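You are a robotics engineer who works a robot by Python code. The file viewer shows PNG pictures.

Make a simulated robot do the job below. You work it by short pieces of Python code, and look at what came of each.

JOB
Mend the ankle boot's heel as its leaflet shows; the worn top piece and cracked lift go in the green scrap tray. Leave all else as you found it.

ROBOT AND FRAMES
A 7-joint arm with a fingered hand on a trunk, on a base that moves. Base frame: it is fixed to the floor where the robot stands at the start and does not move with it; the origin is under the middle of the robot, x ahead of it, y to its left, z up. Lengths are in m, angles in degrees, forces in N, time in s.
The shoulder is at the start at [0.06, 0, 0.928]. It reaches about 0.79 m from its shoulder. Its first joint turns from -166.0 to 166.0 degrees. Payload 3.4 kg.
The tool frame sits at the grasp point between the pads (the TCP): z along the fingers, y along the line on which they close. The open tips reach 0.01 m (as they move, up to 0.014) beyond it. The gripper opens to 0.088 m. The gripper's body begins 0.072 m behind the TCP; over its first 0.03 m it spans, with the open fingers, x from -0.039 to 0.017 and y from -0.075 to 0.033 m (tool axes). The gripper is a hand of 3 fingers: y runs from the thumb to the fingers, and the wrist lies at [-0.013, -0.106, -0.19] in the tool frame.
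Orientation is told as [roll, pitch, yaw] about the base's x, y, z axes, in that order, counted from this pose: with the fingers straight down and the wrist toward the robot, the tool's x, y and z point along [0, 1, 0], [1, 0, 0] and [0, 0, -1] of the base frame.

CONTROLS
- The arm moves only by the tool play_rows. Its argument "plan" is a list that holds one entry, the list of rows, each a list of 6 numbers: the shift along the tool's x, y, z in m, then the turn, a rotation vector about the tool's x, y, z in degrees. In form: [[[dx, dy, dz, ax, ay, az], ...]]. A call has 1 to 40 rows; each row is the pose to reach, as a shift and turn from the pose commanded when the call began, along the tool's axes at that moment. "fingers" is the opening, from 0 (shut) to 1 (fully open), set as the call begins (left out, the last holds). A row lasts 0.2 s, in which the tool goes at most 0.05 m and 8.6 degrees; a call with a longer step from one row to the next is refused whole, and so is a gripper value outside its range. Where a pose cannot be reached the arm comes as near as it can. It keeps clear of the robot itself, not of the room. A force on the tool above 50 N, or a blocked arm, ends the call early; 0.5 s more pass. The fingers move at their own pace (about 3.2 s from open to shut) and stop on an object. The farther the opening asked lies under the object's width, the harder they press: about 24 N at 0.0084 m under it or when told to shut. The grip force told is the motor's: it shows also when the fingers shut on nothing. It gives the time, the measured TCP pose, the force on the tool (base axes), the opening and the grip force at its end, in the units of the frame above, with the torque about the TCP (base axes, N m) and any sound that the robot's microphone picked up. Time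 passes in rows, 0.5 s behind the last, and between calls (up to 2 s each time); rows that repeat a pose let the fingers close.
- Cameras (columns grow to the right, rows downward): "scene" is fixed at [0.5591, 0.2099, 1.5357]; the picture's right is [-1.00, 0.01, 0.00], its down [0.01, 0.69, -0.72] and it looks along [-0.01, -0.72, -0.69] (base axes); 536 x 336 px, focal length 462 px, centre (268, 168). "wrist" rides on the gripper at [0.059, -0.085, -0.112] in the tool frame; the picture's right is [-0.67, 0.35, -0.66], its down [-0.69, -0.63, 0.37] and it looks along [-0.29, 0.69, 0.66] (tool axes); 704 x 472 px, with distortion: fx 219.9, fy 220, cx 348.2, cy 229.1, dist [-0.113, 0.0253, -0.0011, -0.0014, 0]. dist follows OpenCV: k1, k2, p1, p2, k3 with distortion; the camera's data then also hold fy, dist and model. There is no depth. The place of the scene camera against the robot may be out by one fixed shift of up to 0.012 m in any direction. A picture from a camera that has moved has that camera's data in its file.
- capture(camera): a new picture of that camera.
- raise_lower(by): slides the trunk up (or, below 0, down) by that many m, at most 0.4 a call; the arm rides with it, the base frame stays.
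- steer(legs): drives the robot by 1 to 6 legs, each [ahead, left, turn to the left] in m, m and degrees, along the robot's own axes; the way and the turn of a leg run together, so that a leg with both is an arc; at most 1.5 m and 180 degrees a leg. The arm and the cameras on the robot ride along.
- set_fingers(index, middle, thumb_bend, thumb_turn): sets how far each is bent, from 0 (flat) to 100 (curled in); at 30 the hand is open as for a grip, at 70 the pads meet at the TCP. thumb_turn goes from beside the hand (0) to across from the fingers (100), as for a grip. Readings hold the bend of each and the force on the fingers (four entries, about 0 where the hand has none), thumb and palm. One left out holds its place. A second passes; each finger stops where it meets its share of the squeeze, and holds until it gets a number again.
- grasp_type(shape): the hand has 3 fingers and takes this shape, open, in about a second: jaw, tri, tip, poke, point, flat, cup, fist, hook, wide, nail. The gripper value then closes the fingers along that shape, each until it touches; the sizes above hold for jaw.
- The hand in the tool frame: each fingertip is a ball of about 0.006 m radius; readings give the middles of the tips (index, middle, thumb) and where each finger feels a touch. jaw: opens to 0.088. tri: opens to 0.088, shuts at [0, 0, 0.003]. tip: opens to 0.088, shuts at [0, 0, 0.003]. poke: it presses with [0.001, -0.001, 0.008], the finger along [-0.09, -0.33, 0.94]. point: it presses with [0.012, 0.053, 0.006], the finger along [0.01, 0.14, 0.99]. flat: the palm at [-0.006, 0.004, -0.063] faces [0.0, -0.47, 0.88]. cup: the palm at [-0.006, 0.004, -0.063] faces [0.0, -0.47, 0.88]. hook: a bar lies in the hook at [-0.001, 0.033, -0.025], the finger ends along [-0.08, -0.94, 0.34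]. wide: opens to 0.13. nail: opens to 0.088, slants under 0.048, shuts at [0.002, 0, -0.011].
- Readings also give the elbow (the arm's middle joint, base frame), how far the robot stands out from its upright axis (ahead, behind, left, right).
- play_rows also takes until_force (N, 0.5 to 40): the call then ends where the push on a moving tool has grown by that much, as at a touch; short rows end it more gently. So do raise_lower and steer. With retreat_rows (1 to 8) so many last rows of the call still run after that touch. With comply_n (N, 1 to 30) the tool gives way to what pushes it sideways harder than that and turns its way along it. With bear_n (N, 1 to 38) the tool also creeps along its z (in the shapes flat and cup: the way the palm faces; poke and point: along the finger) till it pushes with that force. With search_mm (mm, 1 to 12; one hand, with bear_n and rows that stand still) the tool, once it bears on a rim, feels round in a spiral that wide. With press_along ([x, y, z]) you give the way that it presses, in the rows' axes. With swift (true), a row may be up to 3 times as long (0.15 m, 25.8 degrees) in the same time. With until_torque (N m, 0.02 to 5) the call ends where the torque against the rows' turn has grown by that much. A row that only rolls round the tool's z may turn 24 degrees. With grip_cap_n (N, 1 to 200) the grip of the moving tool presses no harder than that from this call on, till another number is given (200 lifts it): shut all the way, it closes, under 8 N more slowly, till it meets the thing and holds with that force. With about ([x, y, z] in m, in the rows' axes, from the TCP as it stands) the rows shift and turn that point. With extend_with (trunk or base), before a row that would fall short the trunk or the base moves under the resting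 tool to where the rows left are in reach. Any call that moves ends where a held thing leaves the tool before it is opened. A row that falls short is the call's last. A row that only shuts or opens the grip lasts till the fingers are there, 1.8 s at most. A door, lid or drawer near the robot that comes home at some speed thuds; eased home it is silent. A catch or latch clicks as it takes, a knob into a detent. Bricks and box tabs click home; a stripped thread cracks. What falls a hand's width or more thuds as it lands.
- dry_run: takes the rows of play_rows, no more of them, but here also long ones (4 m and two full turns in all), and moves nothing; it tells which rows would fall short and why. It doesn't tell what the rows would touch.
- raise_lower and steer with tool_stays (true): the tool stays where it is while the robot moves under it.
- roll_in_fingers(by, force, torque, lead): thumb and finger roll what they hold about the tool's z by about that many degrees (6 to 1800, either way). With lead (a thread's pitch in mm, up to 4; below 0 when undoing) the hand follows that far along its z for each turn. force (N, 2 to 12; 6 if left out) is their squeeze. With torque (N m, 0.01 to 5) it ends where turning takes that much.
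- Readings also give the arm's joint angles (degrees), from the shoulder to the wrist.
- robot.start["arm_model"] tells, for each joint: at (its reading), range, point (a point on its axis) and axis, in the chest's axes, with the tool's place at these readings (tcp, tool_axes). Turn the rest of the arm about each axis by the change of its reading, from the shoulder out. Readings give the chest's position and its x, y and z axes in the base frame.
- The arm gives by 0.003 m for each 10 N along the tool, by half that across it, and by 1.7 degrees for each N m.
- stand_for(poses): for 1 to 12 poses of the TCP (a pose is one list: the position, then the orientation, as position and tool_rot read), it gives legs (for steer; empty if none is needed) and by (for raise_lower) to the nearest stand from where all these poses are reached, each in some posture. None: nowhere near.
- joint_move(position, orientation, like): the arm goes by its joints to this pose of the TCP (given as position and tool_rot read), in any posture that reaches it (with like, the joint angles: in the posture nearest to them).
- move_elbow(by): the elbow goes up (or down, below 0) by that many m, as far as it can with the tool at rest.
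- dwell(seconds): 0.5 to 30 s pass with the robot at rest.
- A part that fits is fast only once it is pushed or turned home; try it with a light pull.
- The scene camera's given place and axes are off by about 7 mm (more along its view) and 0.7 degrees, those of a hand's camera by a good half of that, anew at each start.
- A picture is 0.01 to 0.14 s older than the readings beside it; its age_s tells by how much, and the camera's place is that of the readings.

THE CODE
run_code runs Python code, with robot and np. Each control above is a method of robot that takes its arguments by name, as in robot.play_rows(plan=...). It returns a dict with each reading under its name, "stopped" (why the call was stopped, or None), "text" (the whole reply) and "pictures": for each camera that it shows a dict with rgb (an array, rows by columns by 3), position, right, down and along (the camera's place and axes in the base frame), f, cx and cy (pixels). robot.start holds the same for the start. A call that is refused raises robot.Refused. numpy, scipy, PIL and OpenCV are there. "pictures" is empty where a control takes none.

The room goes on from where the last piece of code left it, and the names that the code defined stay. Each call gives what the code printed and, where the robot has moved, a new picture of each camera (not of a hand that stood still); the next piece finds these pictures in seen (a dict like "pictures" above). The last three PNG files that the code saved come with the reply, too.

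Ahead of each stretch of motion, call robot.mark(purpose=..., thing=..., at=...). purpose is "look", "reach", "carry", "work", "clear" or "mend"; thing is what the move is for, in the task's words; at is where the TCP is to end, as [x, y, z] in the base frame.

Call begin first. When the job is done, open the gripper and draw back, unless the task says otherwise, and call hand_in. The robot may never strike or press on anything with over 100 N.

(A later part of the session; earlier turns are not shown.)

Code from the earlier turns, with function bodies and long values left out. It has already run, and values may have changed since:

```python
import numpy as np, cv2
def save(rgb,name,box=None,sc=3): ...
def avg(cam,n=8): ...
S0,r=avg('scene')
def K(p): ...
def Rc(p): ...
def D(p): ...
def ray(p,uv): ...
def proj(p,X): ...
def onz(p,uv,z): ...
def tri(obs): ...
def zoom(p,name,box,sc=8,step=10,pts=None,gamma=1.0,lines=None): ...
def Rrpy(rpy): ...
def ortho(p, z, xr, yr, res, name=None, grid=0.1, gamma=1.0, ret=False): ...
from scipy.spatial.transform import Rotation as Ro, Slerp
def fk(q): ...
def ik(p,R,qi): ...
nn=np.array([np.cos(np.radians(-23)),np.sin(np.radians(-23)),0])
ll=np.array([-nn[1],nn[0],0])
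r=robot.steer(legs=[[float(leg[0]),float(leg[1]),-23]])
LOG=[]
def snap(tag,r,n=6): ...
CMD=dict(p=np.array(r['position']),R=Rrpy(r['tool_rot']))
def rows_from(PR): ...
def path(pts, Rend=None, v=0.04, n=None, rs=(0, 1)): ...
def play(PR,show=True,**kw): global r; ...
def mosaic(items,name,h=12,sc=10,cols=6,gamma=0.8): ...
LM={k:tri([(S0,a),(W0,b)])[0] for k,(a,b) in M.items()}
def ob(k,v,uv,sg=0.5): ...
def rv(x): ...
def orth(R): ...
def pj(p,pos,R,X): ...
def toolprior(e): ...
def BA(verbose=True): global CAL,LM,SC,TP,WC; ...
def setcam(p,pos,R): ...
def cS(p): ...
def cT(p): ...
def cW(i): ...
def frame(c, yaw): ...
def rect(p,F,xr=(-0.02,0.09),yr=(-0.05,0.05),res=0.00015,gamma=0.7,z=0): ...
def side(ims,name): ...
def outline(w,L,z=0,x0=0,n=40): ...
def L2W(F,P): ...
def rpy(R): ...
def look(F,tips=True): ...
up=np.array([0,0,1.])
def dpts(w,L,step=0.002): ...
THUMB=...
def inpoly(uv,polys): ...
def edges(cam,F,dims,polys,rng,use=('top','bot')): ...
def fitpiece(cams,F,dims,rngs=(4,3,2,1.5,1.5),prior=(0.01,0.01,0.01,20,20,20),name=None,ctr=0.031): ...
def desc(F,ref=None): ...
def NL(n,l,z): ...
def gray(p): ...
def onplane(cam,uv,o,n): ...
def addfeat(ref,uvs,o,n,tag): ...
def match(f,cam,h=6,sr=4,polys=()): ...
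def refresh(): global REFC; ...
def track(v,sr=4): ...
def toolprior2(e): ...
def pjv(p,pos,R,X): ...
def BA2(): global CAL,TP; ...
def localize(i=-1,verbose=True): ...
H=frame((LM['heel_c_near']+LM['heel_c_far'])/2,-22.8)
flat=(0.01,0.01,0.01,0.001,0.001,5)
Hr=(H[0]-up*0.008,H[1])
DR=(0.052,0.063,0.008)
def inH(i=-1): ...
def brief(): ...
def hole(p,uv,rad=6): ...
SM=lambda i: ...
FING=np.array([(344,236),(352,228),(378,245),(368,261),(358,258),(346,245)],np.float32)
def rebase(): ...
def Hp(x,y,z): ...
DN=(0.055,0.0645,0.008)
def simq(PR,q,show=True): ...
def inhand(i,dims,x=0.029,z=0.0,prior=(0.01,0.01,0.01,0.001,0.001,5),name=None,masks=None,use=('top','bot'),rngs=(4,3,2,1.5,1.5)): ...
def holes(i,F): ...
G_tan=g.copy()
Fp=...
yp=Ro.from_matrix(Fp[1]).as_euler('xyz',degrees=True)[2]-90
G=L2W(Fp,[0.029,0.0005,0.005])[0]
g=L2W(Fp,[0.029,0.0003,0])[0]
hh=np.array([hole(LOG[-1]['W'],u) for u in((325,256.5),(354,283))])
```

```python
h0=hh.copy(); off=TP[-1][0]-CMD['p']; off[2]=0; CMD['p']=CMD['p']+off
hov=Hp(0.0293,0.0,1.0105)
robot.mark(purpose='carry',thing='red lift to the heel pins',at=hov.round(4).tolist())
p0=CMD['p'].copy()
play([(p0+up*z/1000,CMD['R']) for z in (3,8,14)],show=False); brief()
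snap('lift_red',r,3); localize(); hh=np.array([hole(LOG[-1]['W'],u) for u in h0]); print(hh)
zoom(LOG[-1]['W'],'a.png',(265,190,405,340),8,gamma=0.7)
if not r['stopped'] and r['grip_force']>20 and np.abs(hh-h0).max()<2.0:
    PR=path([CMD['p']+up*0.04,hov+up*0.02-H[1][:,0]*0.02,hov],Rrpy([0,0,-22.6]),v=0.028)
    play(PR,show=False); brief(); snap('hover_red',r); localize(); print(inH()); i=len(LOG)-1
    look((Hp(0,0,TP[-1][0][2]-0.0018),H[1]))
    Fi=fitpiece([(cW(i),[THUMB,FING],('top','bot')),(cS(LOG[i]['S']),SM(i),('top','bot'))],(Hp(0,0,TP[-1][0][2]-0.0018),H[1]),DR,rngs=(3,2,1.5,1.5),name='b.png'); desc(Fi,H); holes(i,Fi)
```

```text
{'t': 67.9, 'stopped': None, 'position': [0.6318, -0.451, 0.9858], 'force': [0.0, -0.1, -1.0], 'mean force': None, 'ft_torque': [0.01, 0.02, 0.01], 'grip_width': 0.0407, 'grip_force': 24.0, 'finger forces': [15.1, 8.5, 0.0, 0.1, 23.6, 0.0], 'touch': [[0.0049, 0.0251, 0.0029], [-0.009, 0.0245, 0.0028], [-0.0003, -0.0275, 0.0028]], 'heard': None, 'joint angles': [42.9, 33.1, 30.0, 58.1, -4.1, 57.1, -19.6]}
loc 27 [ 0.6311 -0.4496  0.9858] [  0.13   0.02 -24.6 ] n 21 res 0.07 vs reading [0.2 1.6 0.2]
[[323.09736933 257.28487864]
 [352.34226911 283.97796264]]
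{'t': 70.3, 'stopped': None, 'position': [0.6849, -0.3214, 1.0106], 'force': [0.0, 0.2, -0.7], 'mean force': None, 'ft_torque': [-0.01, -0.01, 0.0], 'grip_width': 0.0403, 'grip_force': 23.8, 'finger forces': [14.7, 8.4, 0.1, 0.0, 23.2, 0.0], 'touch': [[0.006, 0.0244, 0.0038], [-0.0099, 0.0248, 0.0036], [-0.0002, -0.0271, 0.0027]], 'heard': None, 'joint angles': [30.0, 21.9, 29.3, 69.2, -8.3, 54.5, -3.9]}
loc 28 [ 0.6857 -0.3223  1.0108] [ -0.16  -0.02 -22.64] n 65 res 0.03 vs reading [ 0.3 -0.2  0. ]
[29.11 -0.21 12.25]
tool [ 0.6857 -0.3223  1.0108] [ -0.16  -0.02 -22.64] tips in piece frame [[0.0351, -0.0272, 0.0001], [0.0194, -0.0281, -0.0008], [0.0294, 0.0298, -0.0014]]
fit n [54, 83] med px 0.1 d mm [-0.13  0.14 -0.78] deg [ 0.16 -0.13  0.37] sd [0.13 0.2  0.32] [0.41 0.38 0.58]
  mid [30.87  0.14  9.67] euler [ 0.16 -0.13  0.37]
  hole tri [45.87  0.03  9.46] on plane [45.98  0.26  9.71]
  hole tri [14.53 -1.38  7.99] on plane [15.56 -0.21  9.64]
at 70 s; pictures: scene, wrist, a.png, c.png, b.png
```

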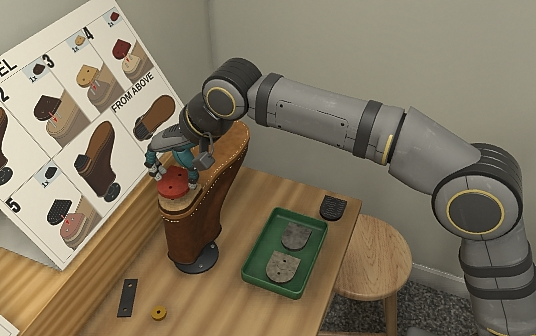

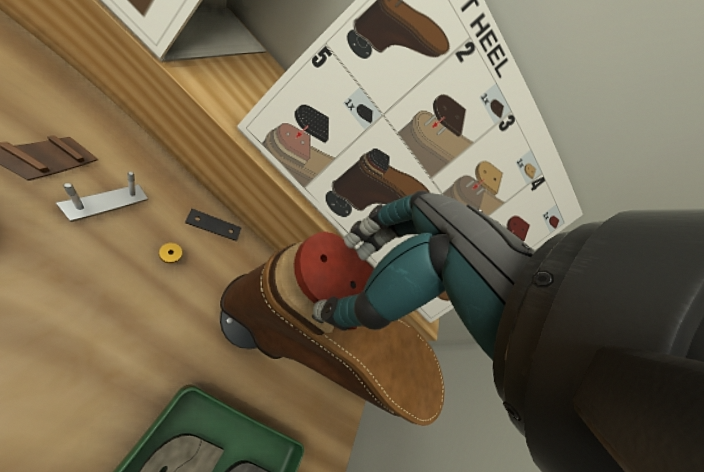

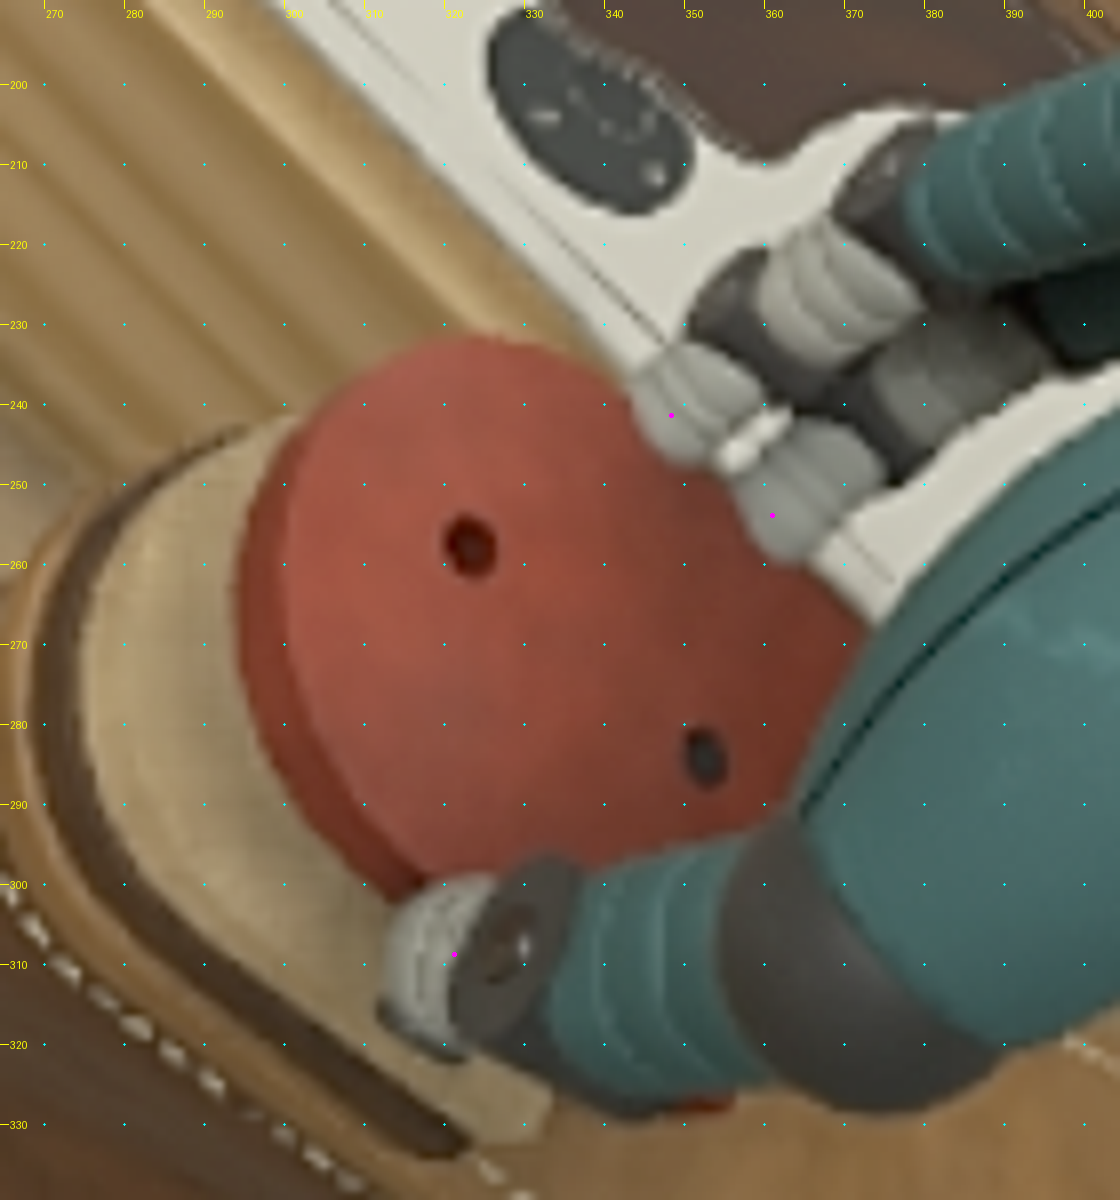

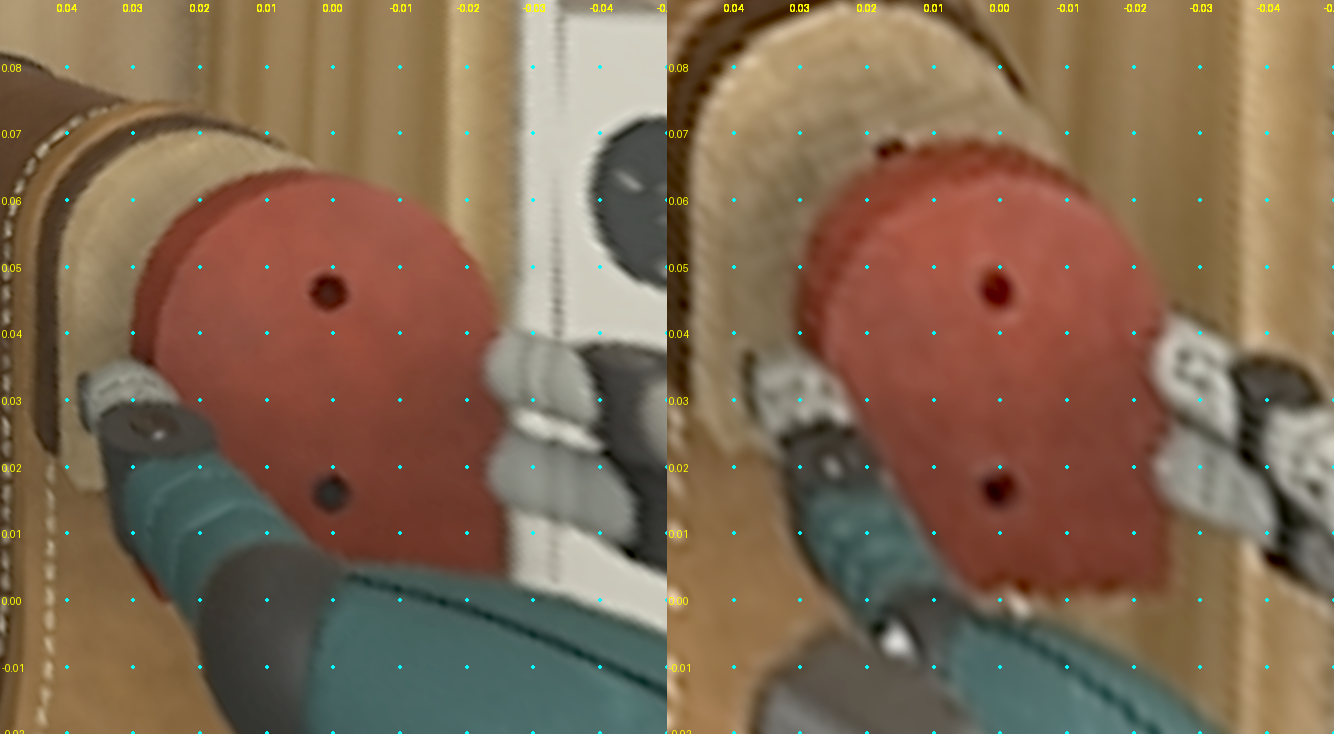

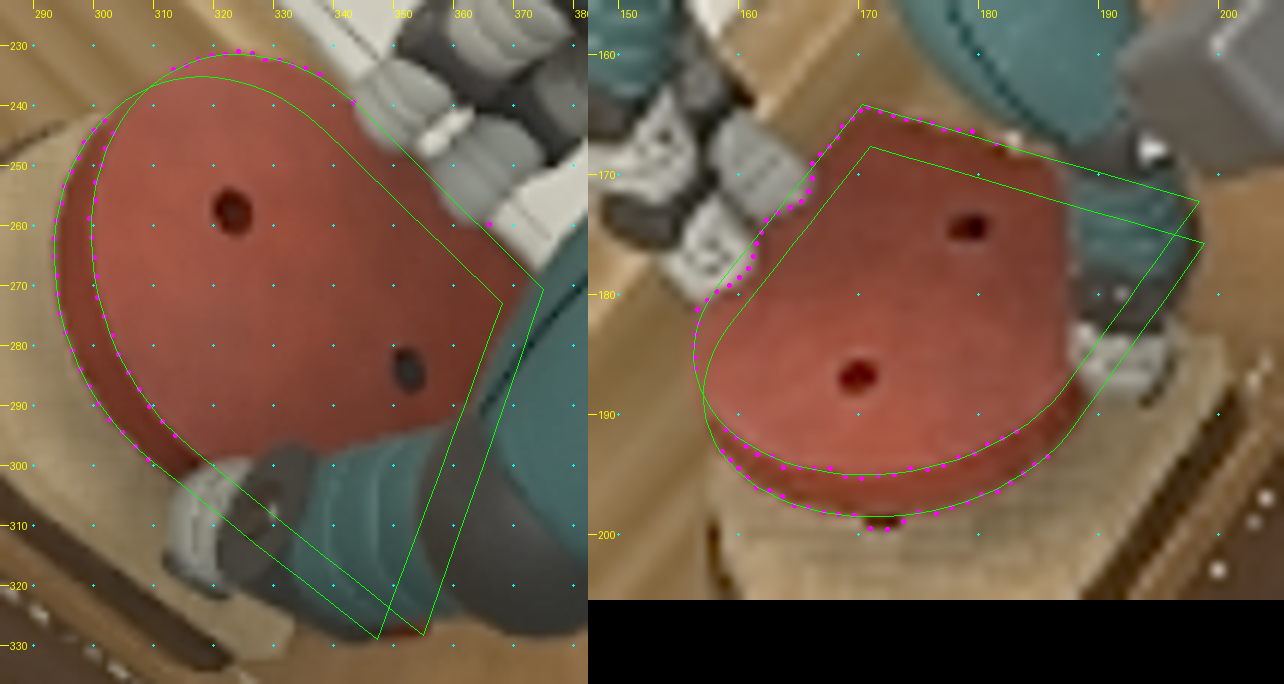

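```python
rebase()
Rn=H[1]@rv(np.radians([0,0,-0.5]))@H[1].T@CMD['R']; g=CMD['p']+H[1]@[-0.0001,-0.0006,0]
robot.mark(purpose='work',thing='red lift onto the pins',at=[*g[:2].round(4).tolist(),0.991])
play([(g-up*z/1000,Rn) for z in (2,4.5,6.5,8,10,13,16,19,21,22)],until_force=6,show=False); brief()
snap('insert_red',r); localize(); print(inH()); i=len(LOG)-1
Fi=fitpiece([(cW(i),[THUMB,FING],('top','bot')),(cS(LOG[i]['S']),SM(i),('top','bot'))],(Hp(0,0,TP[-1][0][2]-0.0018),H[1]),DR,rngs=(3,2,1.5,1.5)); desc(Fi,H)
G_r=CMD['p'].copy()
if TP[-1][0][2]<0.9935:
    robot.mark(purpose='work',thing='red lift (press home)',at=[*g[:2].round(4).tolist(),0.990])
    play([(G_r-up*z/1000,CMD['R']) for z in (2,4,5)],show=False); brief(); print(r['text'][-60:])
    snap('press_red',r); localize(); print(inH()); i=len(LOG)-1
    Fi=fitpiece([(cW(i),[THUMB,FING],('top','bot')),(cS(LOG[i]['S']),SM(i),('top','bot'))],(Hp(0,0,0.9895),H[1]),DR,rngs=(3,2,1.5,1.5)); desc(Fi,H)
look(Hr)
```

```text
{'t': 72.5, 'stopped': None, 'position': [0.6853, -0.3235, 0.9902], 'force': [0.2, 0.2, 3.7], 'mean force': None, 'ft_torque': [-0.04, -0.06, 0.0], 'grip_width': 0.0403, 'grip_force': 24.1, 'finger forces': [15.0, 8.6, 0.0, 0.1, 23.1, 0.0], 'touch': [[0.0061, 0.0245, 0.0026], [-0.0108, 0.0247, 0.0029], [0.0008, -0.0271, 0.0025]], 'heard': None, 'joint angles': [30.4, 21.4, 28.9, 73.6, -8.2, 50.3, -3.5]}
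loc 29 [ 0.686  -0.3234  0.9907] [ -0.18  -0.26 -23.17] n 61 res 0.03 vs reading [ 0.3 -0.4  0.3]
[28.13 -0.88 -7.84]
fit n [57, 80] med px 0.12 d mm [-0.74  0.    0.71] deg [0.13 0.17 0.24] sd [0.13 0.22 0.36] [0.4  0.41 0.62]
  mid [30.26  0.   -8.93] euler [0.13 0.16 0.24]
{'t': 73.3, 'stopped': None, 'position': [0.6854, -0.3233, 0.9901], 'force': [0.7, 0.5, 10.7], 'mean force': None, 'ft_torque': [-0.02, 0.0, 0.0], 'grip_width': 0.0404, 'grip_force': 23.7, 'finger forces': [15.3, 9.2, 0.0, 0.0, 23.9, 0.0], 'touch': [[0.0064, 0.0238, 0.0031], [-0.0099, 0.0241, 0.0026], [0.0004, -0.0273, 0.0031]], 'heard': None, 'joint angles': [30.4, 21.4, 28.9, 74.0, -8.1, 49.8, -3.6]}
, 0.001], [0.3935, 0.9193, -0.0006], [-0.0007, 0.0009, 1.0]]
loc 30 [ 0.686  -0.3236  0.9899] [ -0.21  -0.5  -23.15] n 62 res 0.03 vs reading [ 0.3 -0.  -0.5]
[28.   -0.98 -8.63]
fit n [56, 79] med px 0.19 d mm [-0.74 -0.08 -0.02] deg [ 0.25  0.16 -0.24] sd [0.15 0.23 0.37] [0.44 0.42 0.58]
  mid [30.26 -0.08 -9.04] euler [ 0.25  0.16 -0.24]
tool [ 0.686  -0.3236  0.9899] [ -0.21  -0.5  -23.15] tips in piece frame [[0.0337, -0.028, -0.0021], [0.018, -0.0288, -0.003], [0.0286, 0.029, -0.0041]]
at 73 s; pictures: scene, wrist, a.png, b.png, c.png
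```

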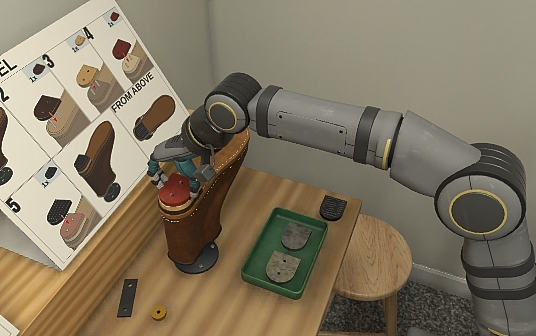

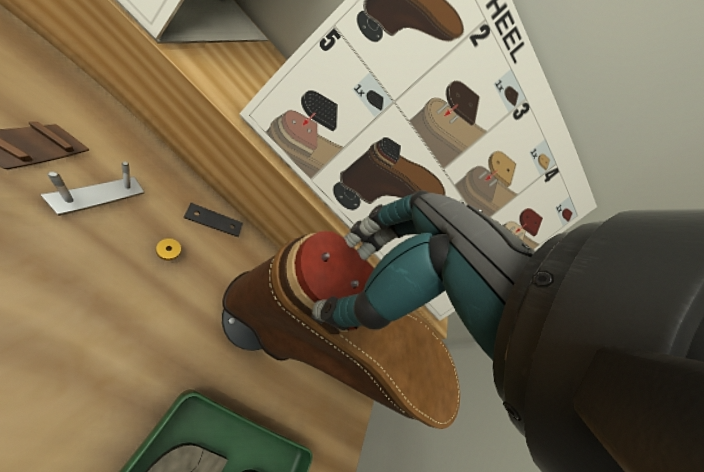

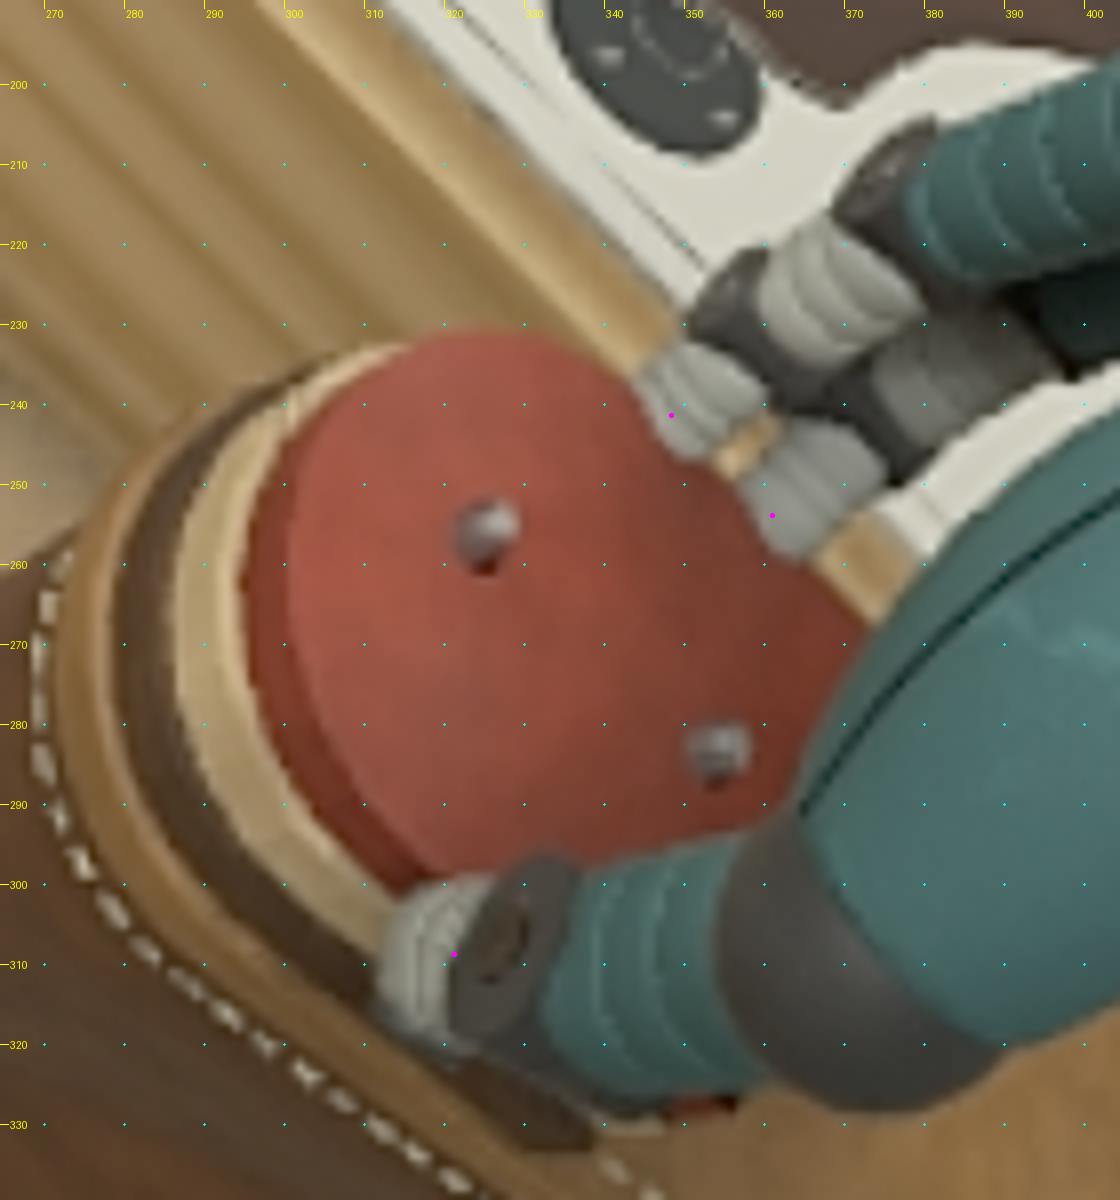

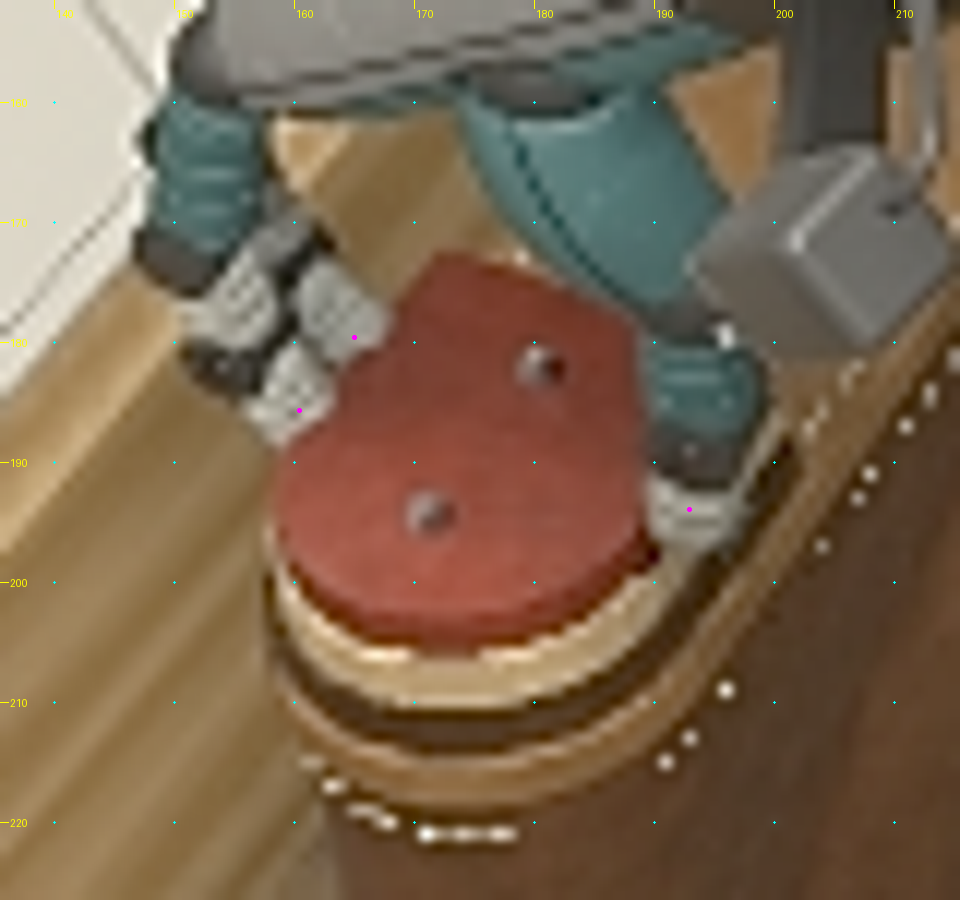

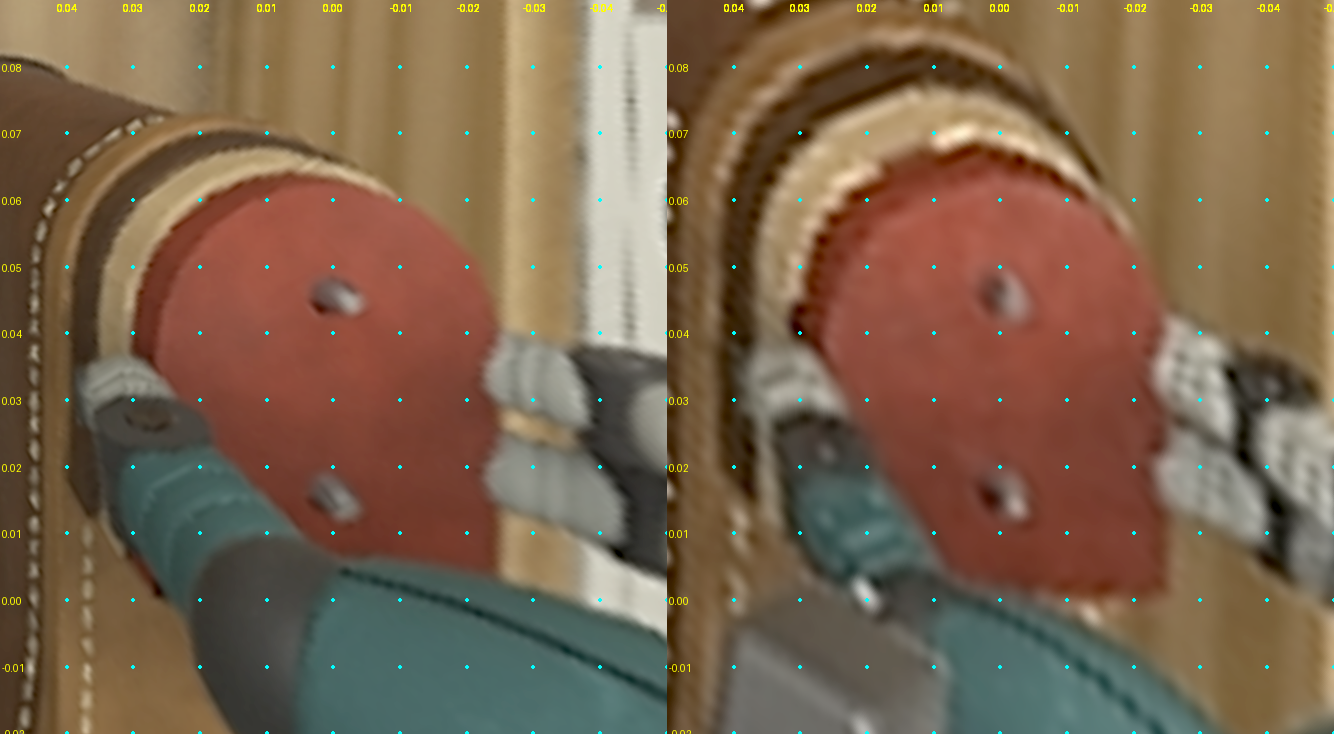

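```python
Fb=frame((LM['blk_c1']+LM['blk_c2'])/2,-23); DB=(0.0495,0.0615,0.009)
Fb=fitpiece([(cW(6),[],('far','bot')),(cW(7),[],('far','bot')),(cW(1),[],('far','bot')),(cS(S0),[],('far','bot'))],Fb,DB,prior=flat,rngs=(3,2,1.5,1.5)); print(Fb[0]); desc(Fb)
side([rect(c,Fb,res=0.0002,gamma=0.6) for c in(cW(6),cW(7),cS(LOG[-1]['S']))],'a.png')
yb=Ro.from_matrix(Fb[1]).as_euler('xyz',degrees=True)[2]-90
Gb=L2W(Fb,[0.029,0.0,0])[0]; Gb[2]=0.797
print(Gb@nn,Gb@ll)
sv=dict(CMD); CMD['p']=TP[-1][0].copy()
def toblack(): return path([CMD['p']+up*0.03,CMD['p']+up*0.055,NL(0.60,-0.13,1.04),Gb+up*0.12,Gb],Rrpy([0,0,yb]),v=0.043)
PR=toblack(); simq(PR,r['joint angles']); print(robot.dry_run(plan=[rows_from(PR)])['text']); print([(round(float(p@nn),3),round(float(p[2]),3)) for p,_ in PR]); CMD.update(sv)
```

```text
fit n [78, 77, 94, 78] med px 0.1 d mm [-1.11 -0.95  0.05] deg [ 0.   -0.   -0.17] sd [0.15 0.08 0.14] [0.   0.   0.25]
[ 0.38379597 -0.48205838  0.79049834]
  mid [ 395.99 -453.56  790.5 ] euler [ 0.   -0.   66.83]
0.5417265803719432 -0.26477616516507496
[ 0.686 -0.324  0.994] [30. 22. 29. 72. -8. 52. -4.]
[ 0.686 -0.324  1.006] [30. 22. 29. 70. -8. 54. -4.]
[ 0.686 -0.324  1.025] [29. 23. 29. 65. -9. 58. -3.]
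[ 0.672 -0.326  1.04 ] [31. 21. 29. 65. -7. 60. -5.]
[ 0.643 -0.331  1.042] [ 37.  15.  30.  72.  -2.  58. -10.]
[ 0.61  -0.336  1.043] [ 43.   9.  29.  79.   5.  58. -16.]
[ 0.574 -0.343  1.041] [ 48.   3.  27.  85.  13.  58. -24.]
[ 0.537 -0.353  1.034] [ 52.  -1.  24.  91.  20.  58. -33.]
[ 0.501 -0.368  1.021] [ 55.  -4.  20.  96.  25.  58. -42.]
[ 0.471 -0.386  1.001] [ 57.  -4.  17. 100.  29.  57. -50.]
[ 0.446 -0.407  0.976] [ 59.  -1.  14. 102.  32.  56. -58.]
[ 0.427 -0.425  0.947] [ 61.   2.  12. 104.  34.  54. -65.]
[ 0.413 -0.438  0.916] [ 63.   5.  11. 106.  36.  50. -71.]
[ 0.404 -0.447  0.885] [ 64.   8.  11. 108.  39.  47. -76.]
[ 0.399 -0.452  0.856] [ 64.  12.  11. 110.  41.  44. -81.]
[ 0.396 -0.454  0.832] [ 65.  14.  11. 111.  44.  41. -85.]
[ 0.395 -0.455  0.813] [ 66.  17.  12. 112.  46.  38. -89.]
[ 0.395 -0.455  0.801] [ 66.  18.  12. 112.  47.  37. -91.]
[ 0.395 -0.455  0.797] [ 66.  19.  12. 113.  47.  36. -91.]
every row is in reach
fingertips at the last pose, as now bent (base frame): [[0.423, -0.46, 0.787], [0.417, -0.476, 0.787], [0.367, -0.443, 0.787]]
[(0.758, 0.994), (0.758, 1.006), (0.758, 1.025), (0.746, 1.04), (0.721, 1.042), (0.693, 1.043), (0.662, 1.041), (0.632, 1.034), (0.605, 1.021), (0.584, 1.001), (0.57, 0.976), (0.559, 0.947), (0.551, 0.916), (0.547, 0.885), (0.544, 0.856), (0.542, 0.832), (0.542, 0.813), (0.542, 0.801), (0.542, 0.797)]
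at 73 s; pictures: scene, wrist, a.png
```

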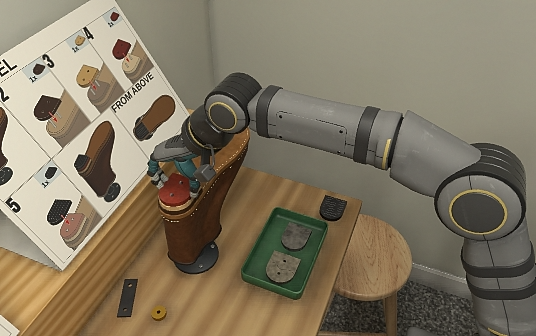

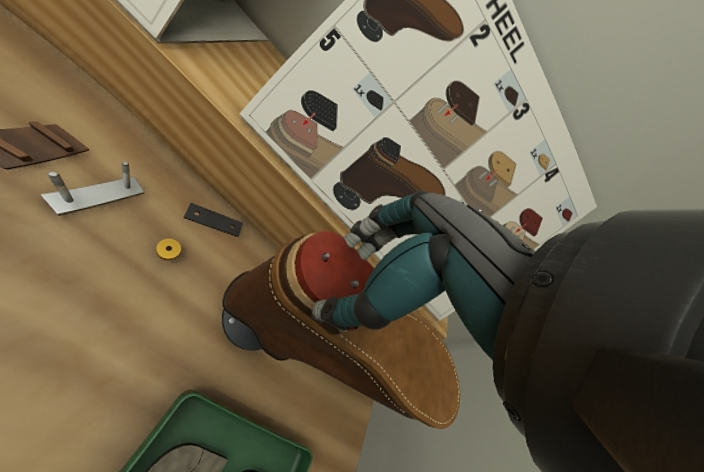

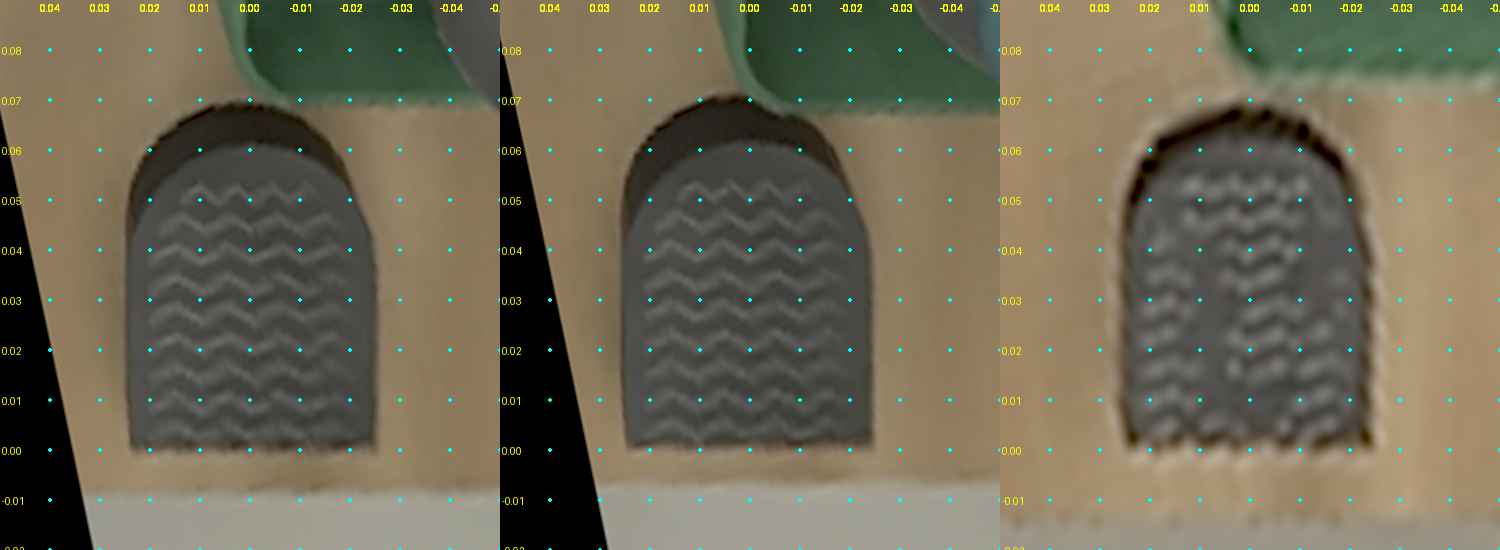

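```python
robot.mark(purpose='clear',thing='red lift',at=TP[29][0].round(4).tolist())
play([(G_r+up*0.0015,CMD['R'])]*3,fingers=0.74,show=False); brief()
snap('released_red2',r,3); localize(); rebase()
if r['grip_width']>0.059:
    robot.mark(purpose='reach',thing='new black top piece',at=(Gb-up*0.007).round(4).tolist())
    play(toblack(),show=False); brief()
    snap('at_black',r); localize(); look(Fb)
    _=inhand(-1,DB,z=0.006,masks=[THUMB,THUMB+[-6,14]],use=('far','bot'))
```

```text
{'t': 74.5, 'stopped': None, 'position': [0.6862, -0.3233, 0.9901], 'force': [0.8, 0.2, -1.4], 'mean force': [-0.09, -0.28, 0.76], 'ft_torque': [-0.01, 0.01, 0.0], 'grip_width': 0.0657, 'grip_force': 0.0, 'finger forces': [0.1, 0.0, 0.0, 0.1, 0.0, 0.0], 'touch': None, 'heard': None, 'joint angles': [30.1, 21.6, 28.7, 73.4, -8.3, 50.5, -3.4]}
loc 31 [ 0.6868 -0.3232  0.9894] [ -0.16  -0.08 -23.14] n 60 res 0.04 vs reading [-0.   0.2 -0.6]
{'t': 78.8, 'stopped': None, 'position': [0.394, -0.4563, 0.7954], 'force': [0.3, 0.3, 0.0], 'mean force': None, 'ft_torque': [-0.01, 0.01, 0.01], 'grip_width': 0.0651, 'grip_force': 0.1, 'finger forces': [0.1, 0.0, 0.0, 0.0, 0.1, 0.0], 'touch': None, 'heard': None, 'joint angles': [69.1, 19.0, 15.2, 112.9, 46.5, 35.6, -91.1]}
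few features 0
tool [ 0.3946 -0.4561  0.7958] [  0.01  -0.17 -23.13] tips in piece frame [[0.0337, -0.0381, 0.0027], [0.0186, -0.0394, 0.0029], [0.0281, 0.0401, 0.0032]]
fit n [53] med px 0.1 d mm [-0.4  -0.84 -0.14] deg [ 0.   -0.    0.34] sd [0.13 0.41 0.56] [0.   0.   0.55]
  mid [ 1.6  -0.84 -6.14] euler [ 0.   -0.    0.34]
at 79 s; pictures: scene, wrist, a.png, b.png, c.png
```

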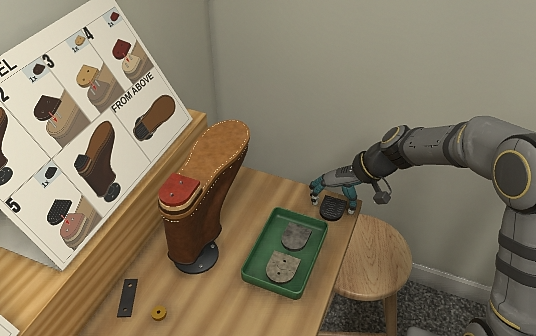

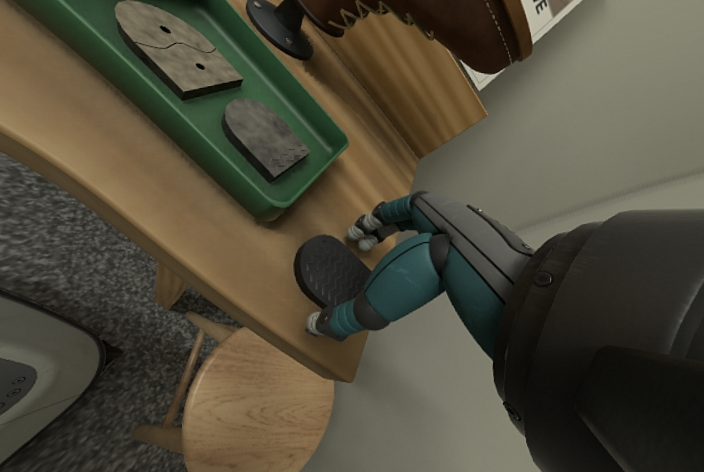

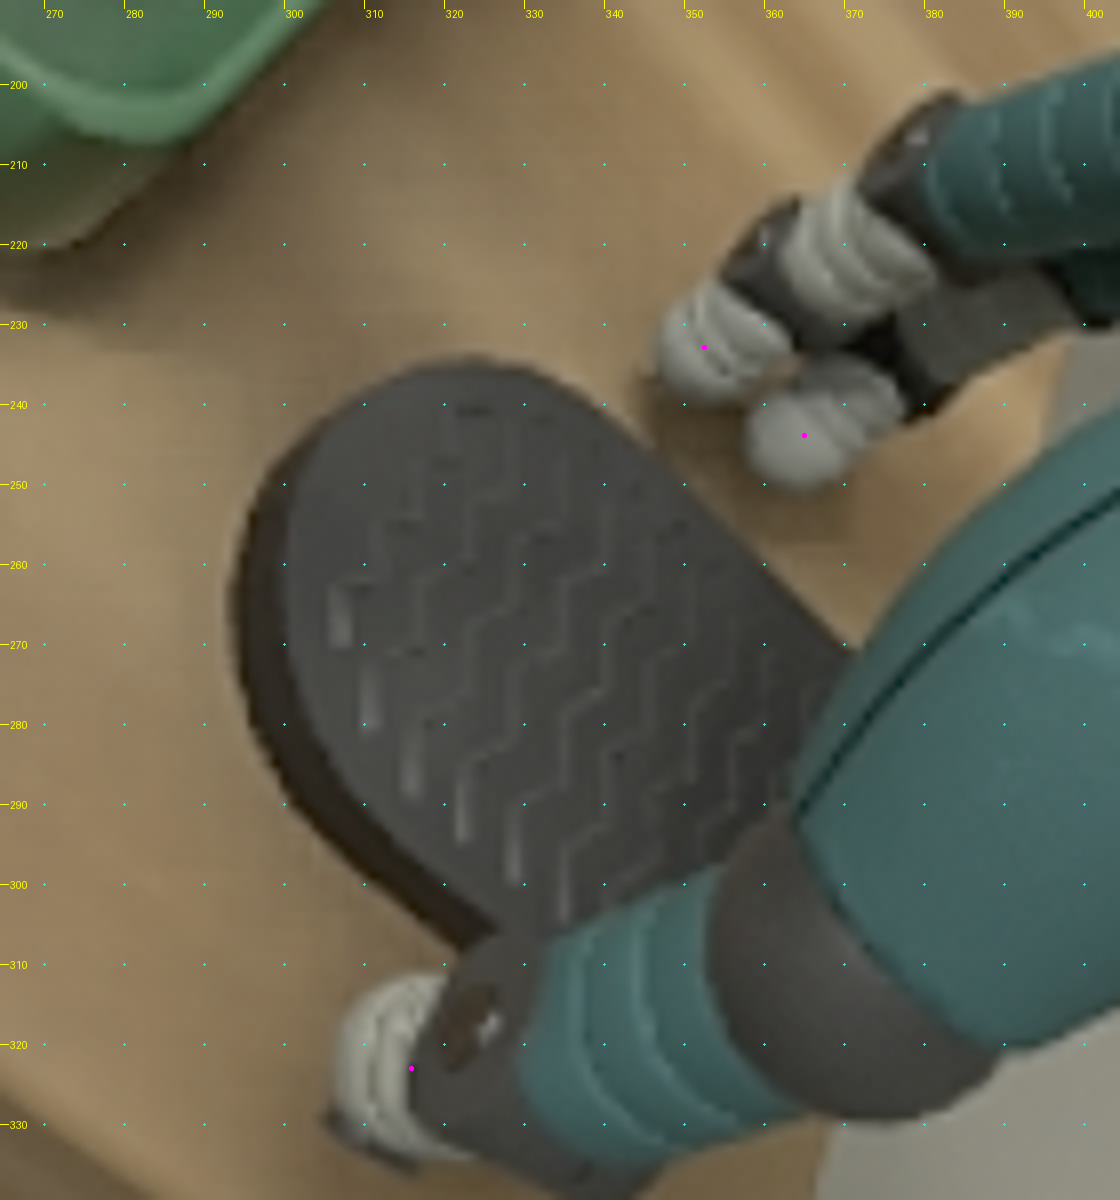

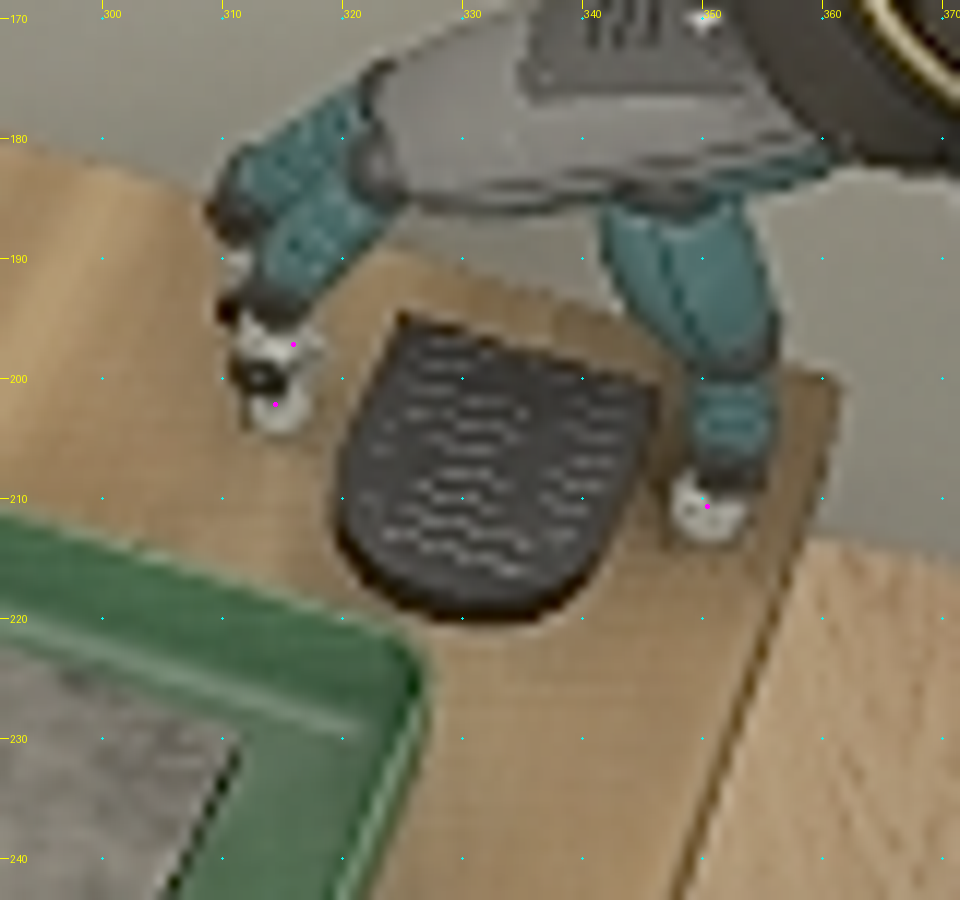

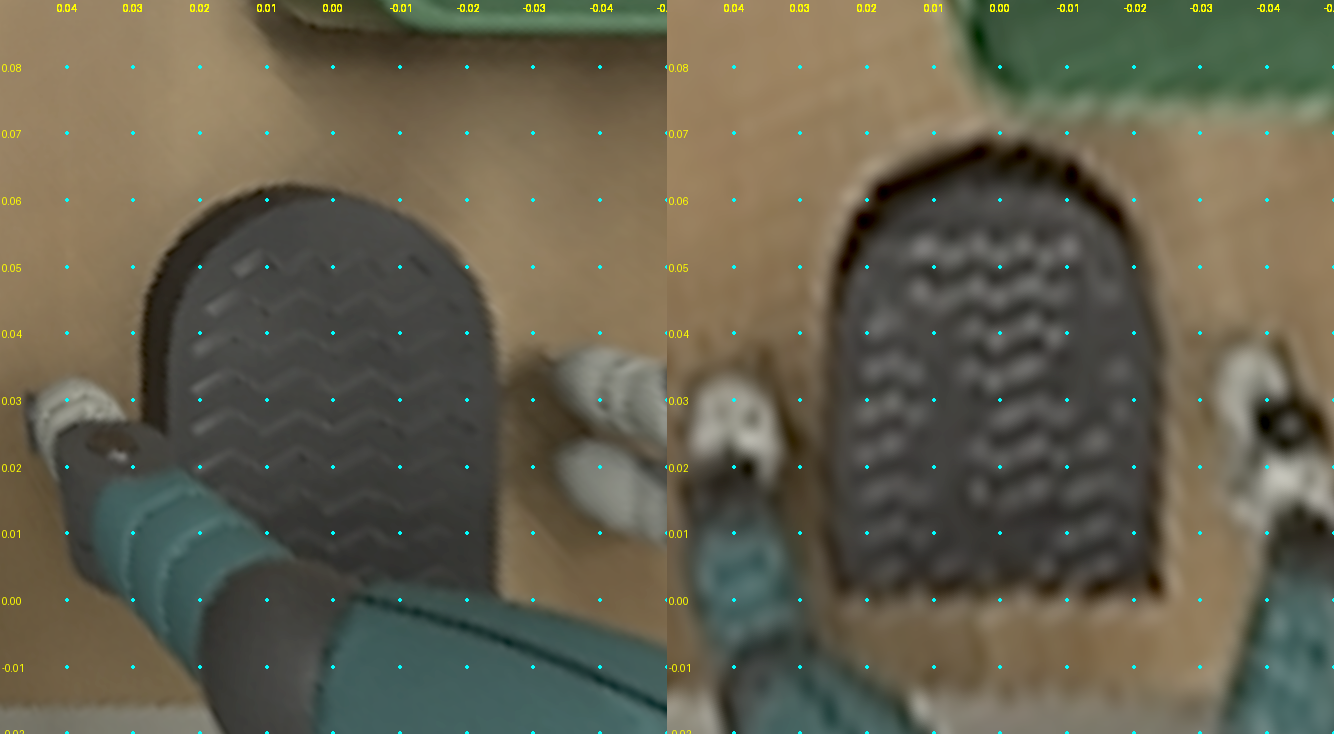

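```python
rebase(); g=CMD['p']+Fb[1]@[0.0002,-0.0006,-0.0083]
play(path([g],n=2),fingers=0.69,show=False); brief()
play([(g,CMD['R'])]*5,fingers=0.33,show=False); brief()
snap('grip_black',r); localize(); A=inhand(-1,DB,z=0.0005,use=('far','bot'))
zoom(LOG[-1]['W'],'a.png',(265,190,405,340),8,gamma=0.6)
hov=Hp(0.0293,0.0,1.0105)
if not r['stopped'] and r['grip_force']>20:
    robot.mark(purpose='carry',thing='new black top piece to the heel pins',at=hov.round(4).tolist())
    p0=CMD['p'].copy()
    play([(p0+up*z/1000,CMD['R']) for z in (3,9,18)],show=False); brief()
    snap('lift_black',r); localize(); B=inhand(-1,DB,z=0.0005,use=('far','bot'),name='b.png')
    if not r['stopped'] and r['grip_force']>20 and np.linalg.norm(A[0]-B[0])<0.0025:
        rebase()
        PR=path([CMD['p']+up*0.10,NL(0.60,-0.13,1.05),hov+up*0.04,hov],Rrpy([0,0,-22.8]),v=0.043)
        print([(round(float(p@nn),3),round(float(p[2]),3)) for p,_ in PR])
        play(PR,show=False); brief(); snap('hover_black',r,10); localize(); print(inH()); i=len(LOG)-1
        look((Hp(0,0,TP[-1][0][2]-0.0005),H[1]))
        Fi=fitpiece([(cW(i),[THUMB,FING],('top','bot')),(cS(LOG[i]['S']),SM(i),('far','bot'))],(Hp(0,0,TP[-1][0][2]-0.0005),H[1]),DB,rngs=(3,2,1.5,1.5),name='b.png'); desc(Fi,H)
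```

```text
{'t': 79.7, 'stopped': None, 'position': [0.3952, -0.4553, 0.7888], 'force': [-0.2, -0.6, 3.8], 'mean force': None, 'ft_torque': [-0.08, -0.07, -0.02], 'grip_width': 0.0601, 'grip_force': 0.1, 'finger forces': [0.1, 2.8, 0.0, 0.0, 0.7, 0.1], 'touch': [None, [-0.0074, 0.0372, 0.0096], [0.0031, -0.0407, 0.0083]], 'heard': None, 'joint angles': [69.4, 19.9, 15.6, 113.0, 47.5, 34.6, -92.6]}
{'t': 81.5, 'stopped': None, 'position': [0.395, -0.4544, 0.7899], 'force': [0.1, 0.9, 3.7], 'mean force': [-0.12, 0.48, 4.22], 'ft_torque': [0.04, 0.03, 0.0], 'grip_width': 0.0397, 'grip_force': 24.4, 'finger forces': [18.0, 7.5, 0.0, 0.0, 25.9, 0.1], 'touch': [[0.0043, 0.0247, 0.0036], [-0.0097, 0.0239, 0.0026], [0.0002, -0.0258, 0.0019]], 'heard': None, 'joint angles': [69.2, 19.9, 15.4, 112.9, 47.1, 34.9, -92.2]}
few features 0
fit n [35] med px 0.17 d mm [-0.51  0.62  0.63] deg [-0.    0.    1.34] sd [0.18 0.62 0.84] [0.   0.   0.96]
  mid [1.49 0.62 0.13] euler [-0.    0.    1.34]
{'t': 82.6, 'stopped': None, 'position': [0.3946, -0.4556, 0.8061], 'force': [-0.1, 0.6, -0.5], 'mean force': None, 'ft_torque': [0.0, 0.03, -0.03], 'grip_width': 0.0397, 'grip_force': 24.1, 'finger forces': [15.6, 7.7, 0.1, 0.0, 23.4, 0.0], 'touch': [[0.0043, 0.0238, 0.0026], [-0.0093, 0.0238, 0.0022], [-0.0003, -0.0263, 0.0033]], 'heard': None, 'joint angles': [68.7, 17.8, 14.7, 112.3, 45.5, 36.9, -89.4]}
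few features 0
fit n [35] med px 0.16 d mm [-0.66  0.62  0.44] deg [-0.  0.  1.] sd [0.18 0.6  0.81] [0.   0.   0.92]
  mid [ 1.34  0.62 -0.06] euler [-0.  0.  1.]
[(0.542, 0.811), (0.542, 0.825), (0.543, 0.846), (0.545, 0.873), (0.55, 0.905), (0.557, 0.937), (0.567, 0.969), (0.581, 0.998), (0.6, 1.022), (0.626, 1.04), (0.656, 1.049), (0.687, 1.05), (0.715, 1.047), (0.738, 1.04), (0.752, 1.028), (0.757, 1.015), (0.757, 1.01)]
{'t': 86.3, 'stopped': None, 'position': [0.6856, -0.3209, 1.0109], 'force': [-0.9, -0.7, -0.3], 'mean force': None, 'ft_torque': [-0.06, 0.02, 0.0], 'grip_width': 0.0387, 'grip_force': 24.1, 'finger forces': [15.5, 7.9, 0.0, 0.0, 23.4, 0.0], 'touch': [[0.0039, 0.0248, 0.0029], [-0.0094, 0.024, 0.0028], [0.0002, -0.0262, 0.0028]], 'heard': None, 'joint angles': [29.6, 22.0, 28.9, 68.8, -7.8, 54.9, -3.9]}
loc 35 [ 0.6863 -0.3209  1.0116] [  0.22   0.16 -22.68] n 66 res 0.03 vs reading [0.3 0.5 0.1]
[30.56 -0.19 13.1 ]
tool [ 0.6863 -0.3209  1.0116] [  0.22   0.16 -22.68] tips in piece frame [[0.0351, -0.0269, -0.0026], [0.0202, -0.0281, -0.0026], [0.0296, 0.0287, -0.0019]]
fit n [52, 57] med px 0.11 d mm [ 0.6   0.09 -0.26] deg [-0.09 -1.9   0.25] sd [0.16 0.26 0.41] [0.46 0.42 0.58]
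  mid [31.6   0.09 12.34] euler [-0.1  -1.9   0.25]
at 86 s; pictures: scene, wrist, a.png, c.png, b.png
```

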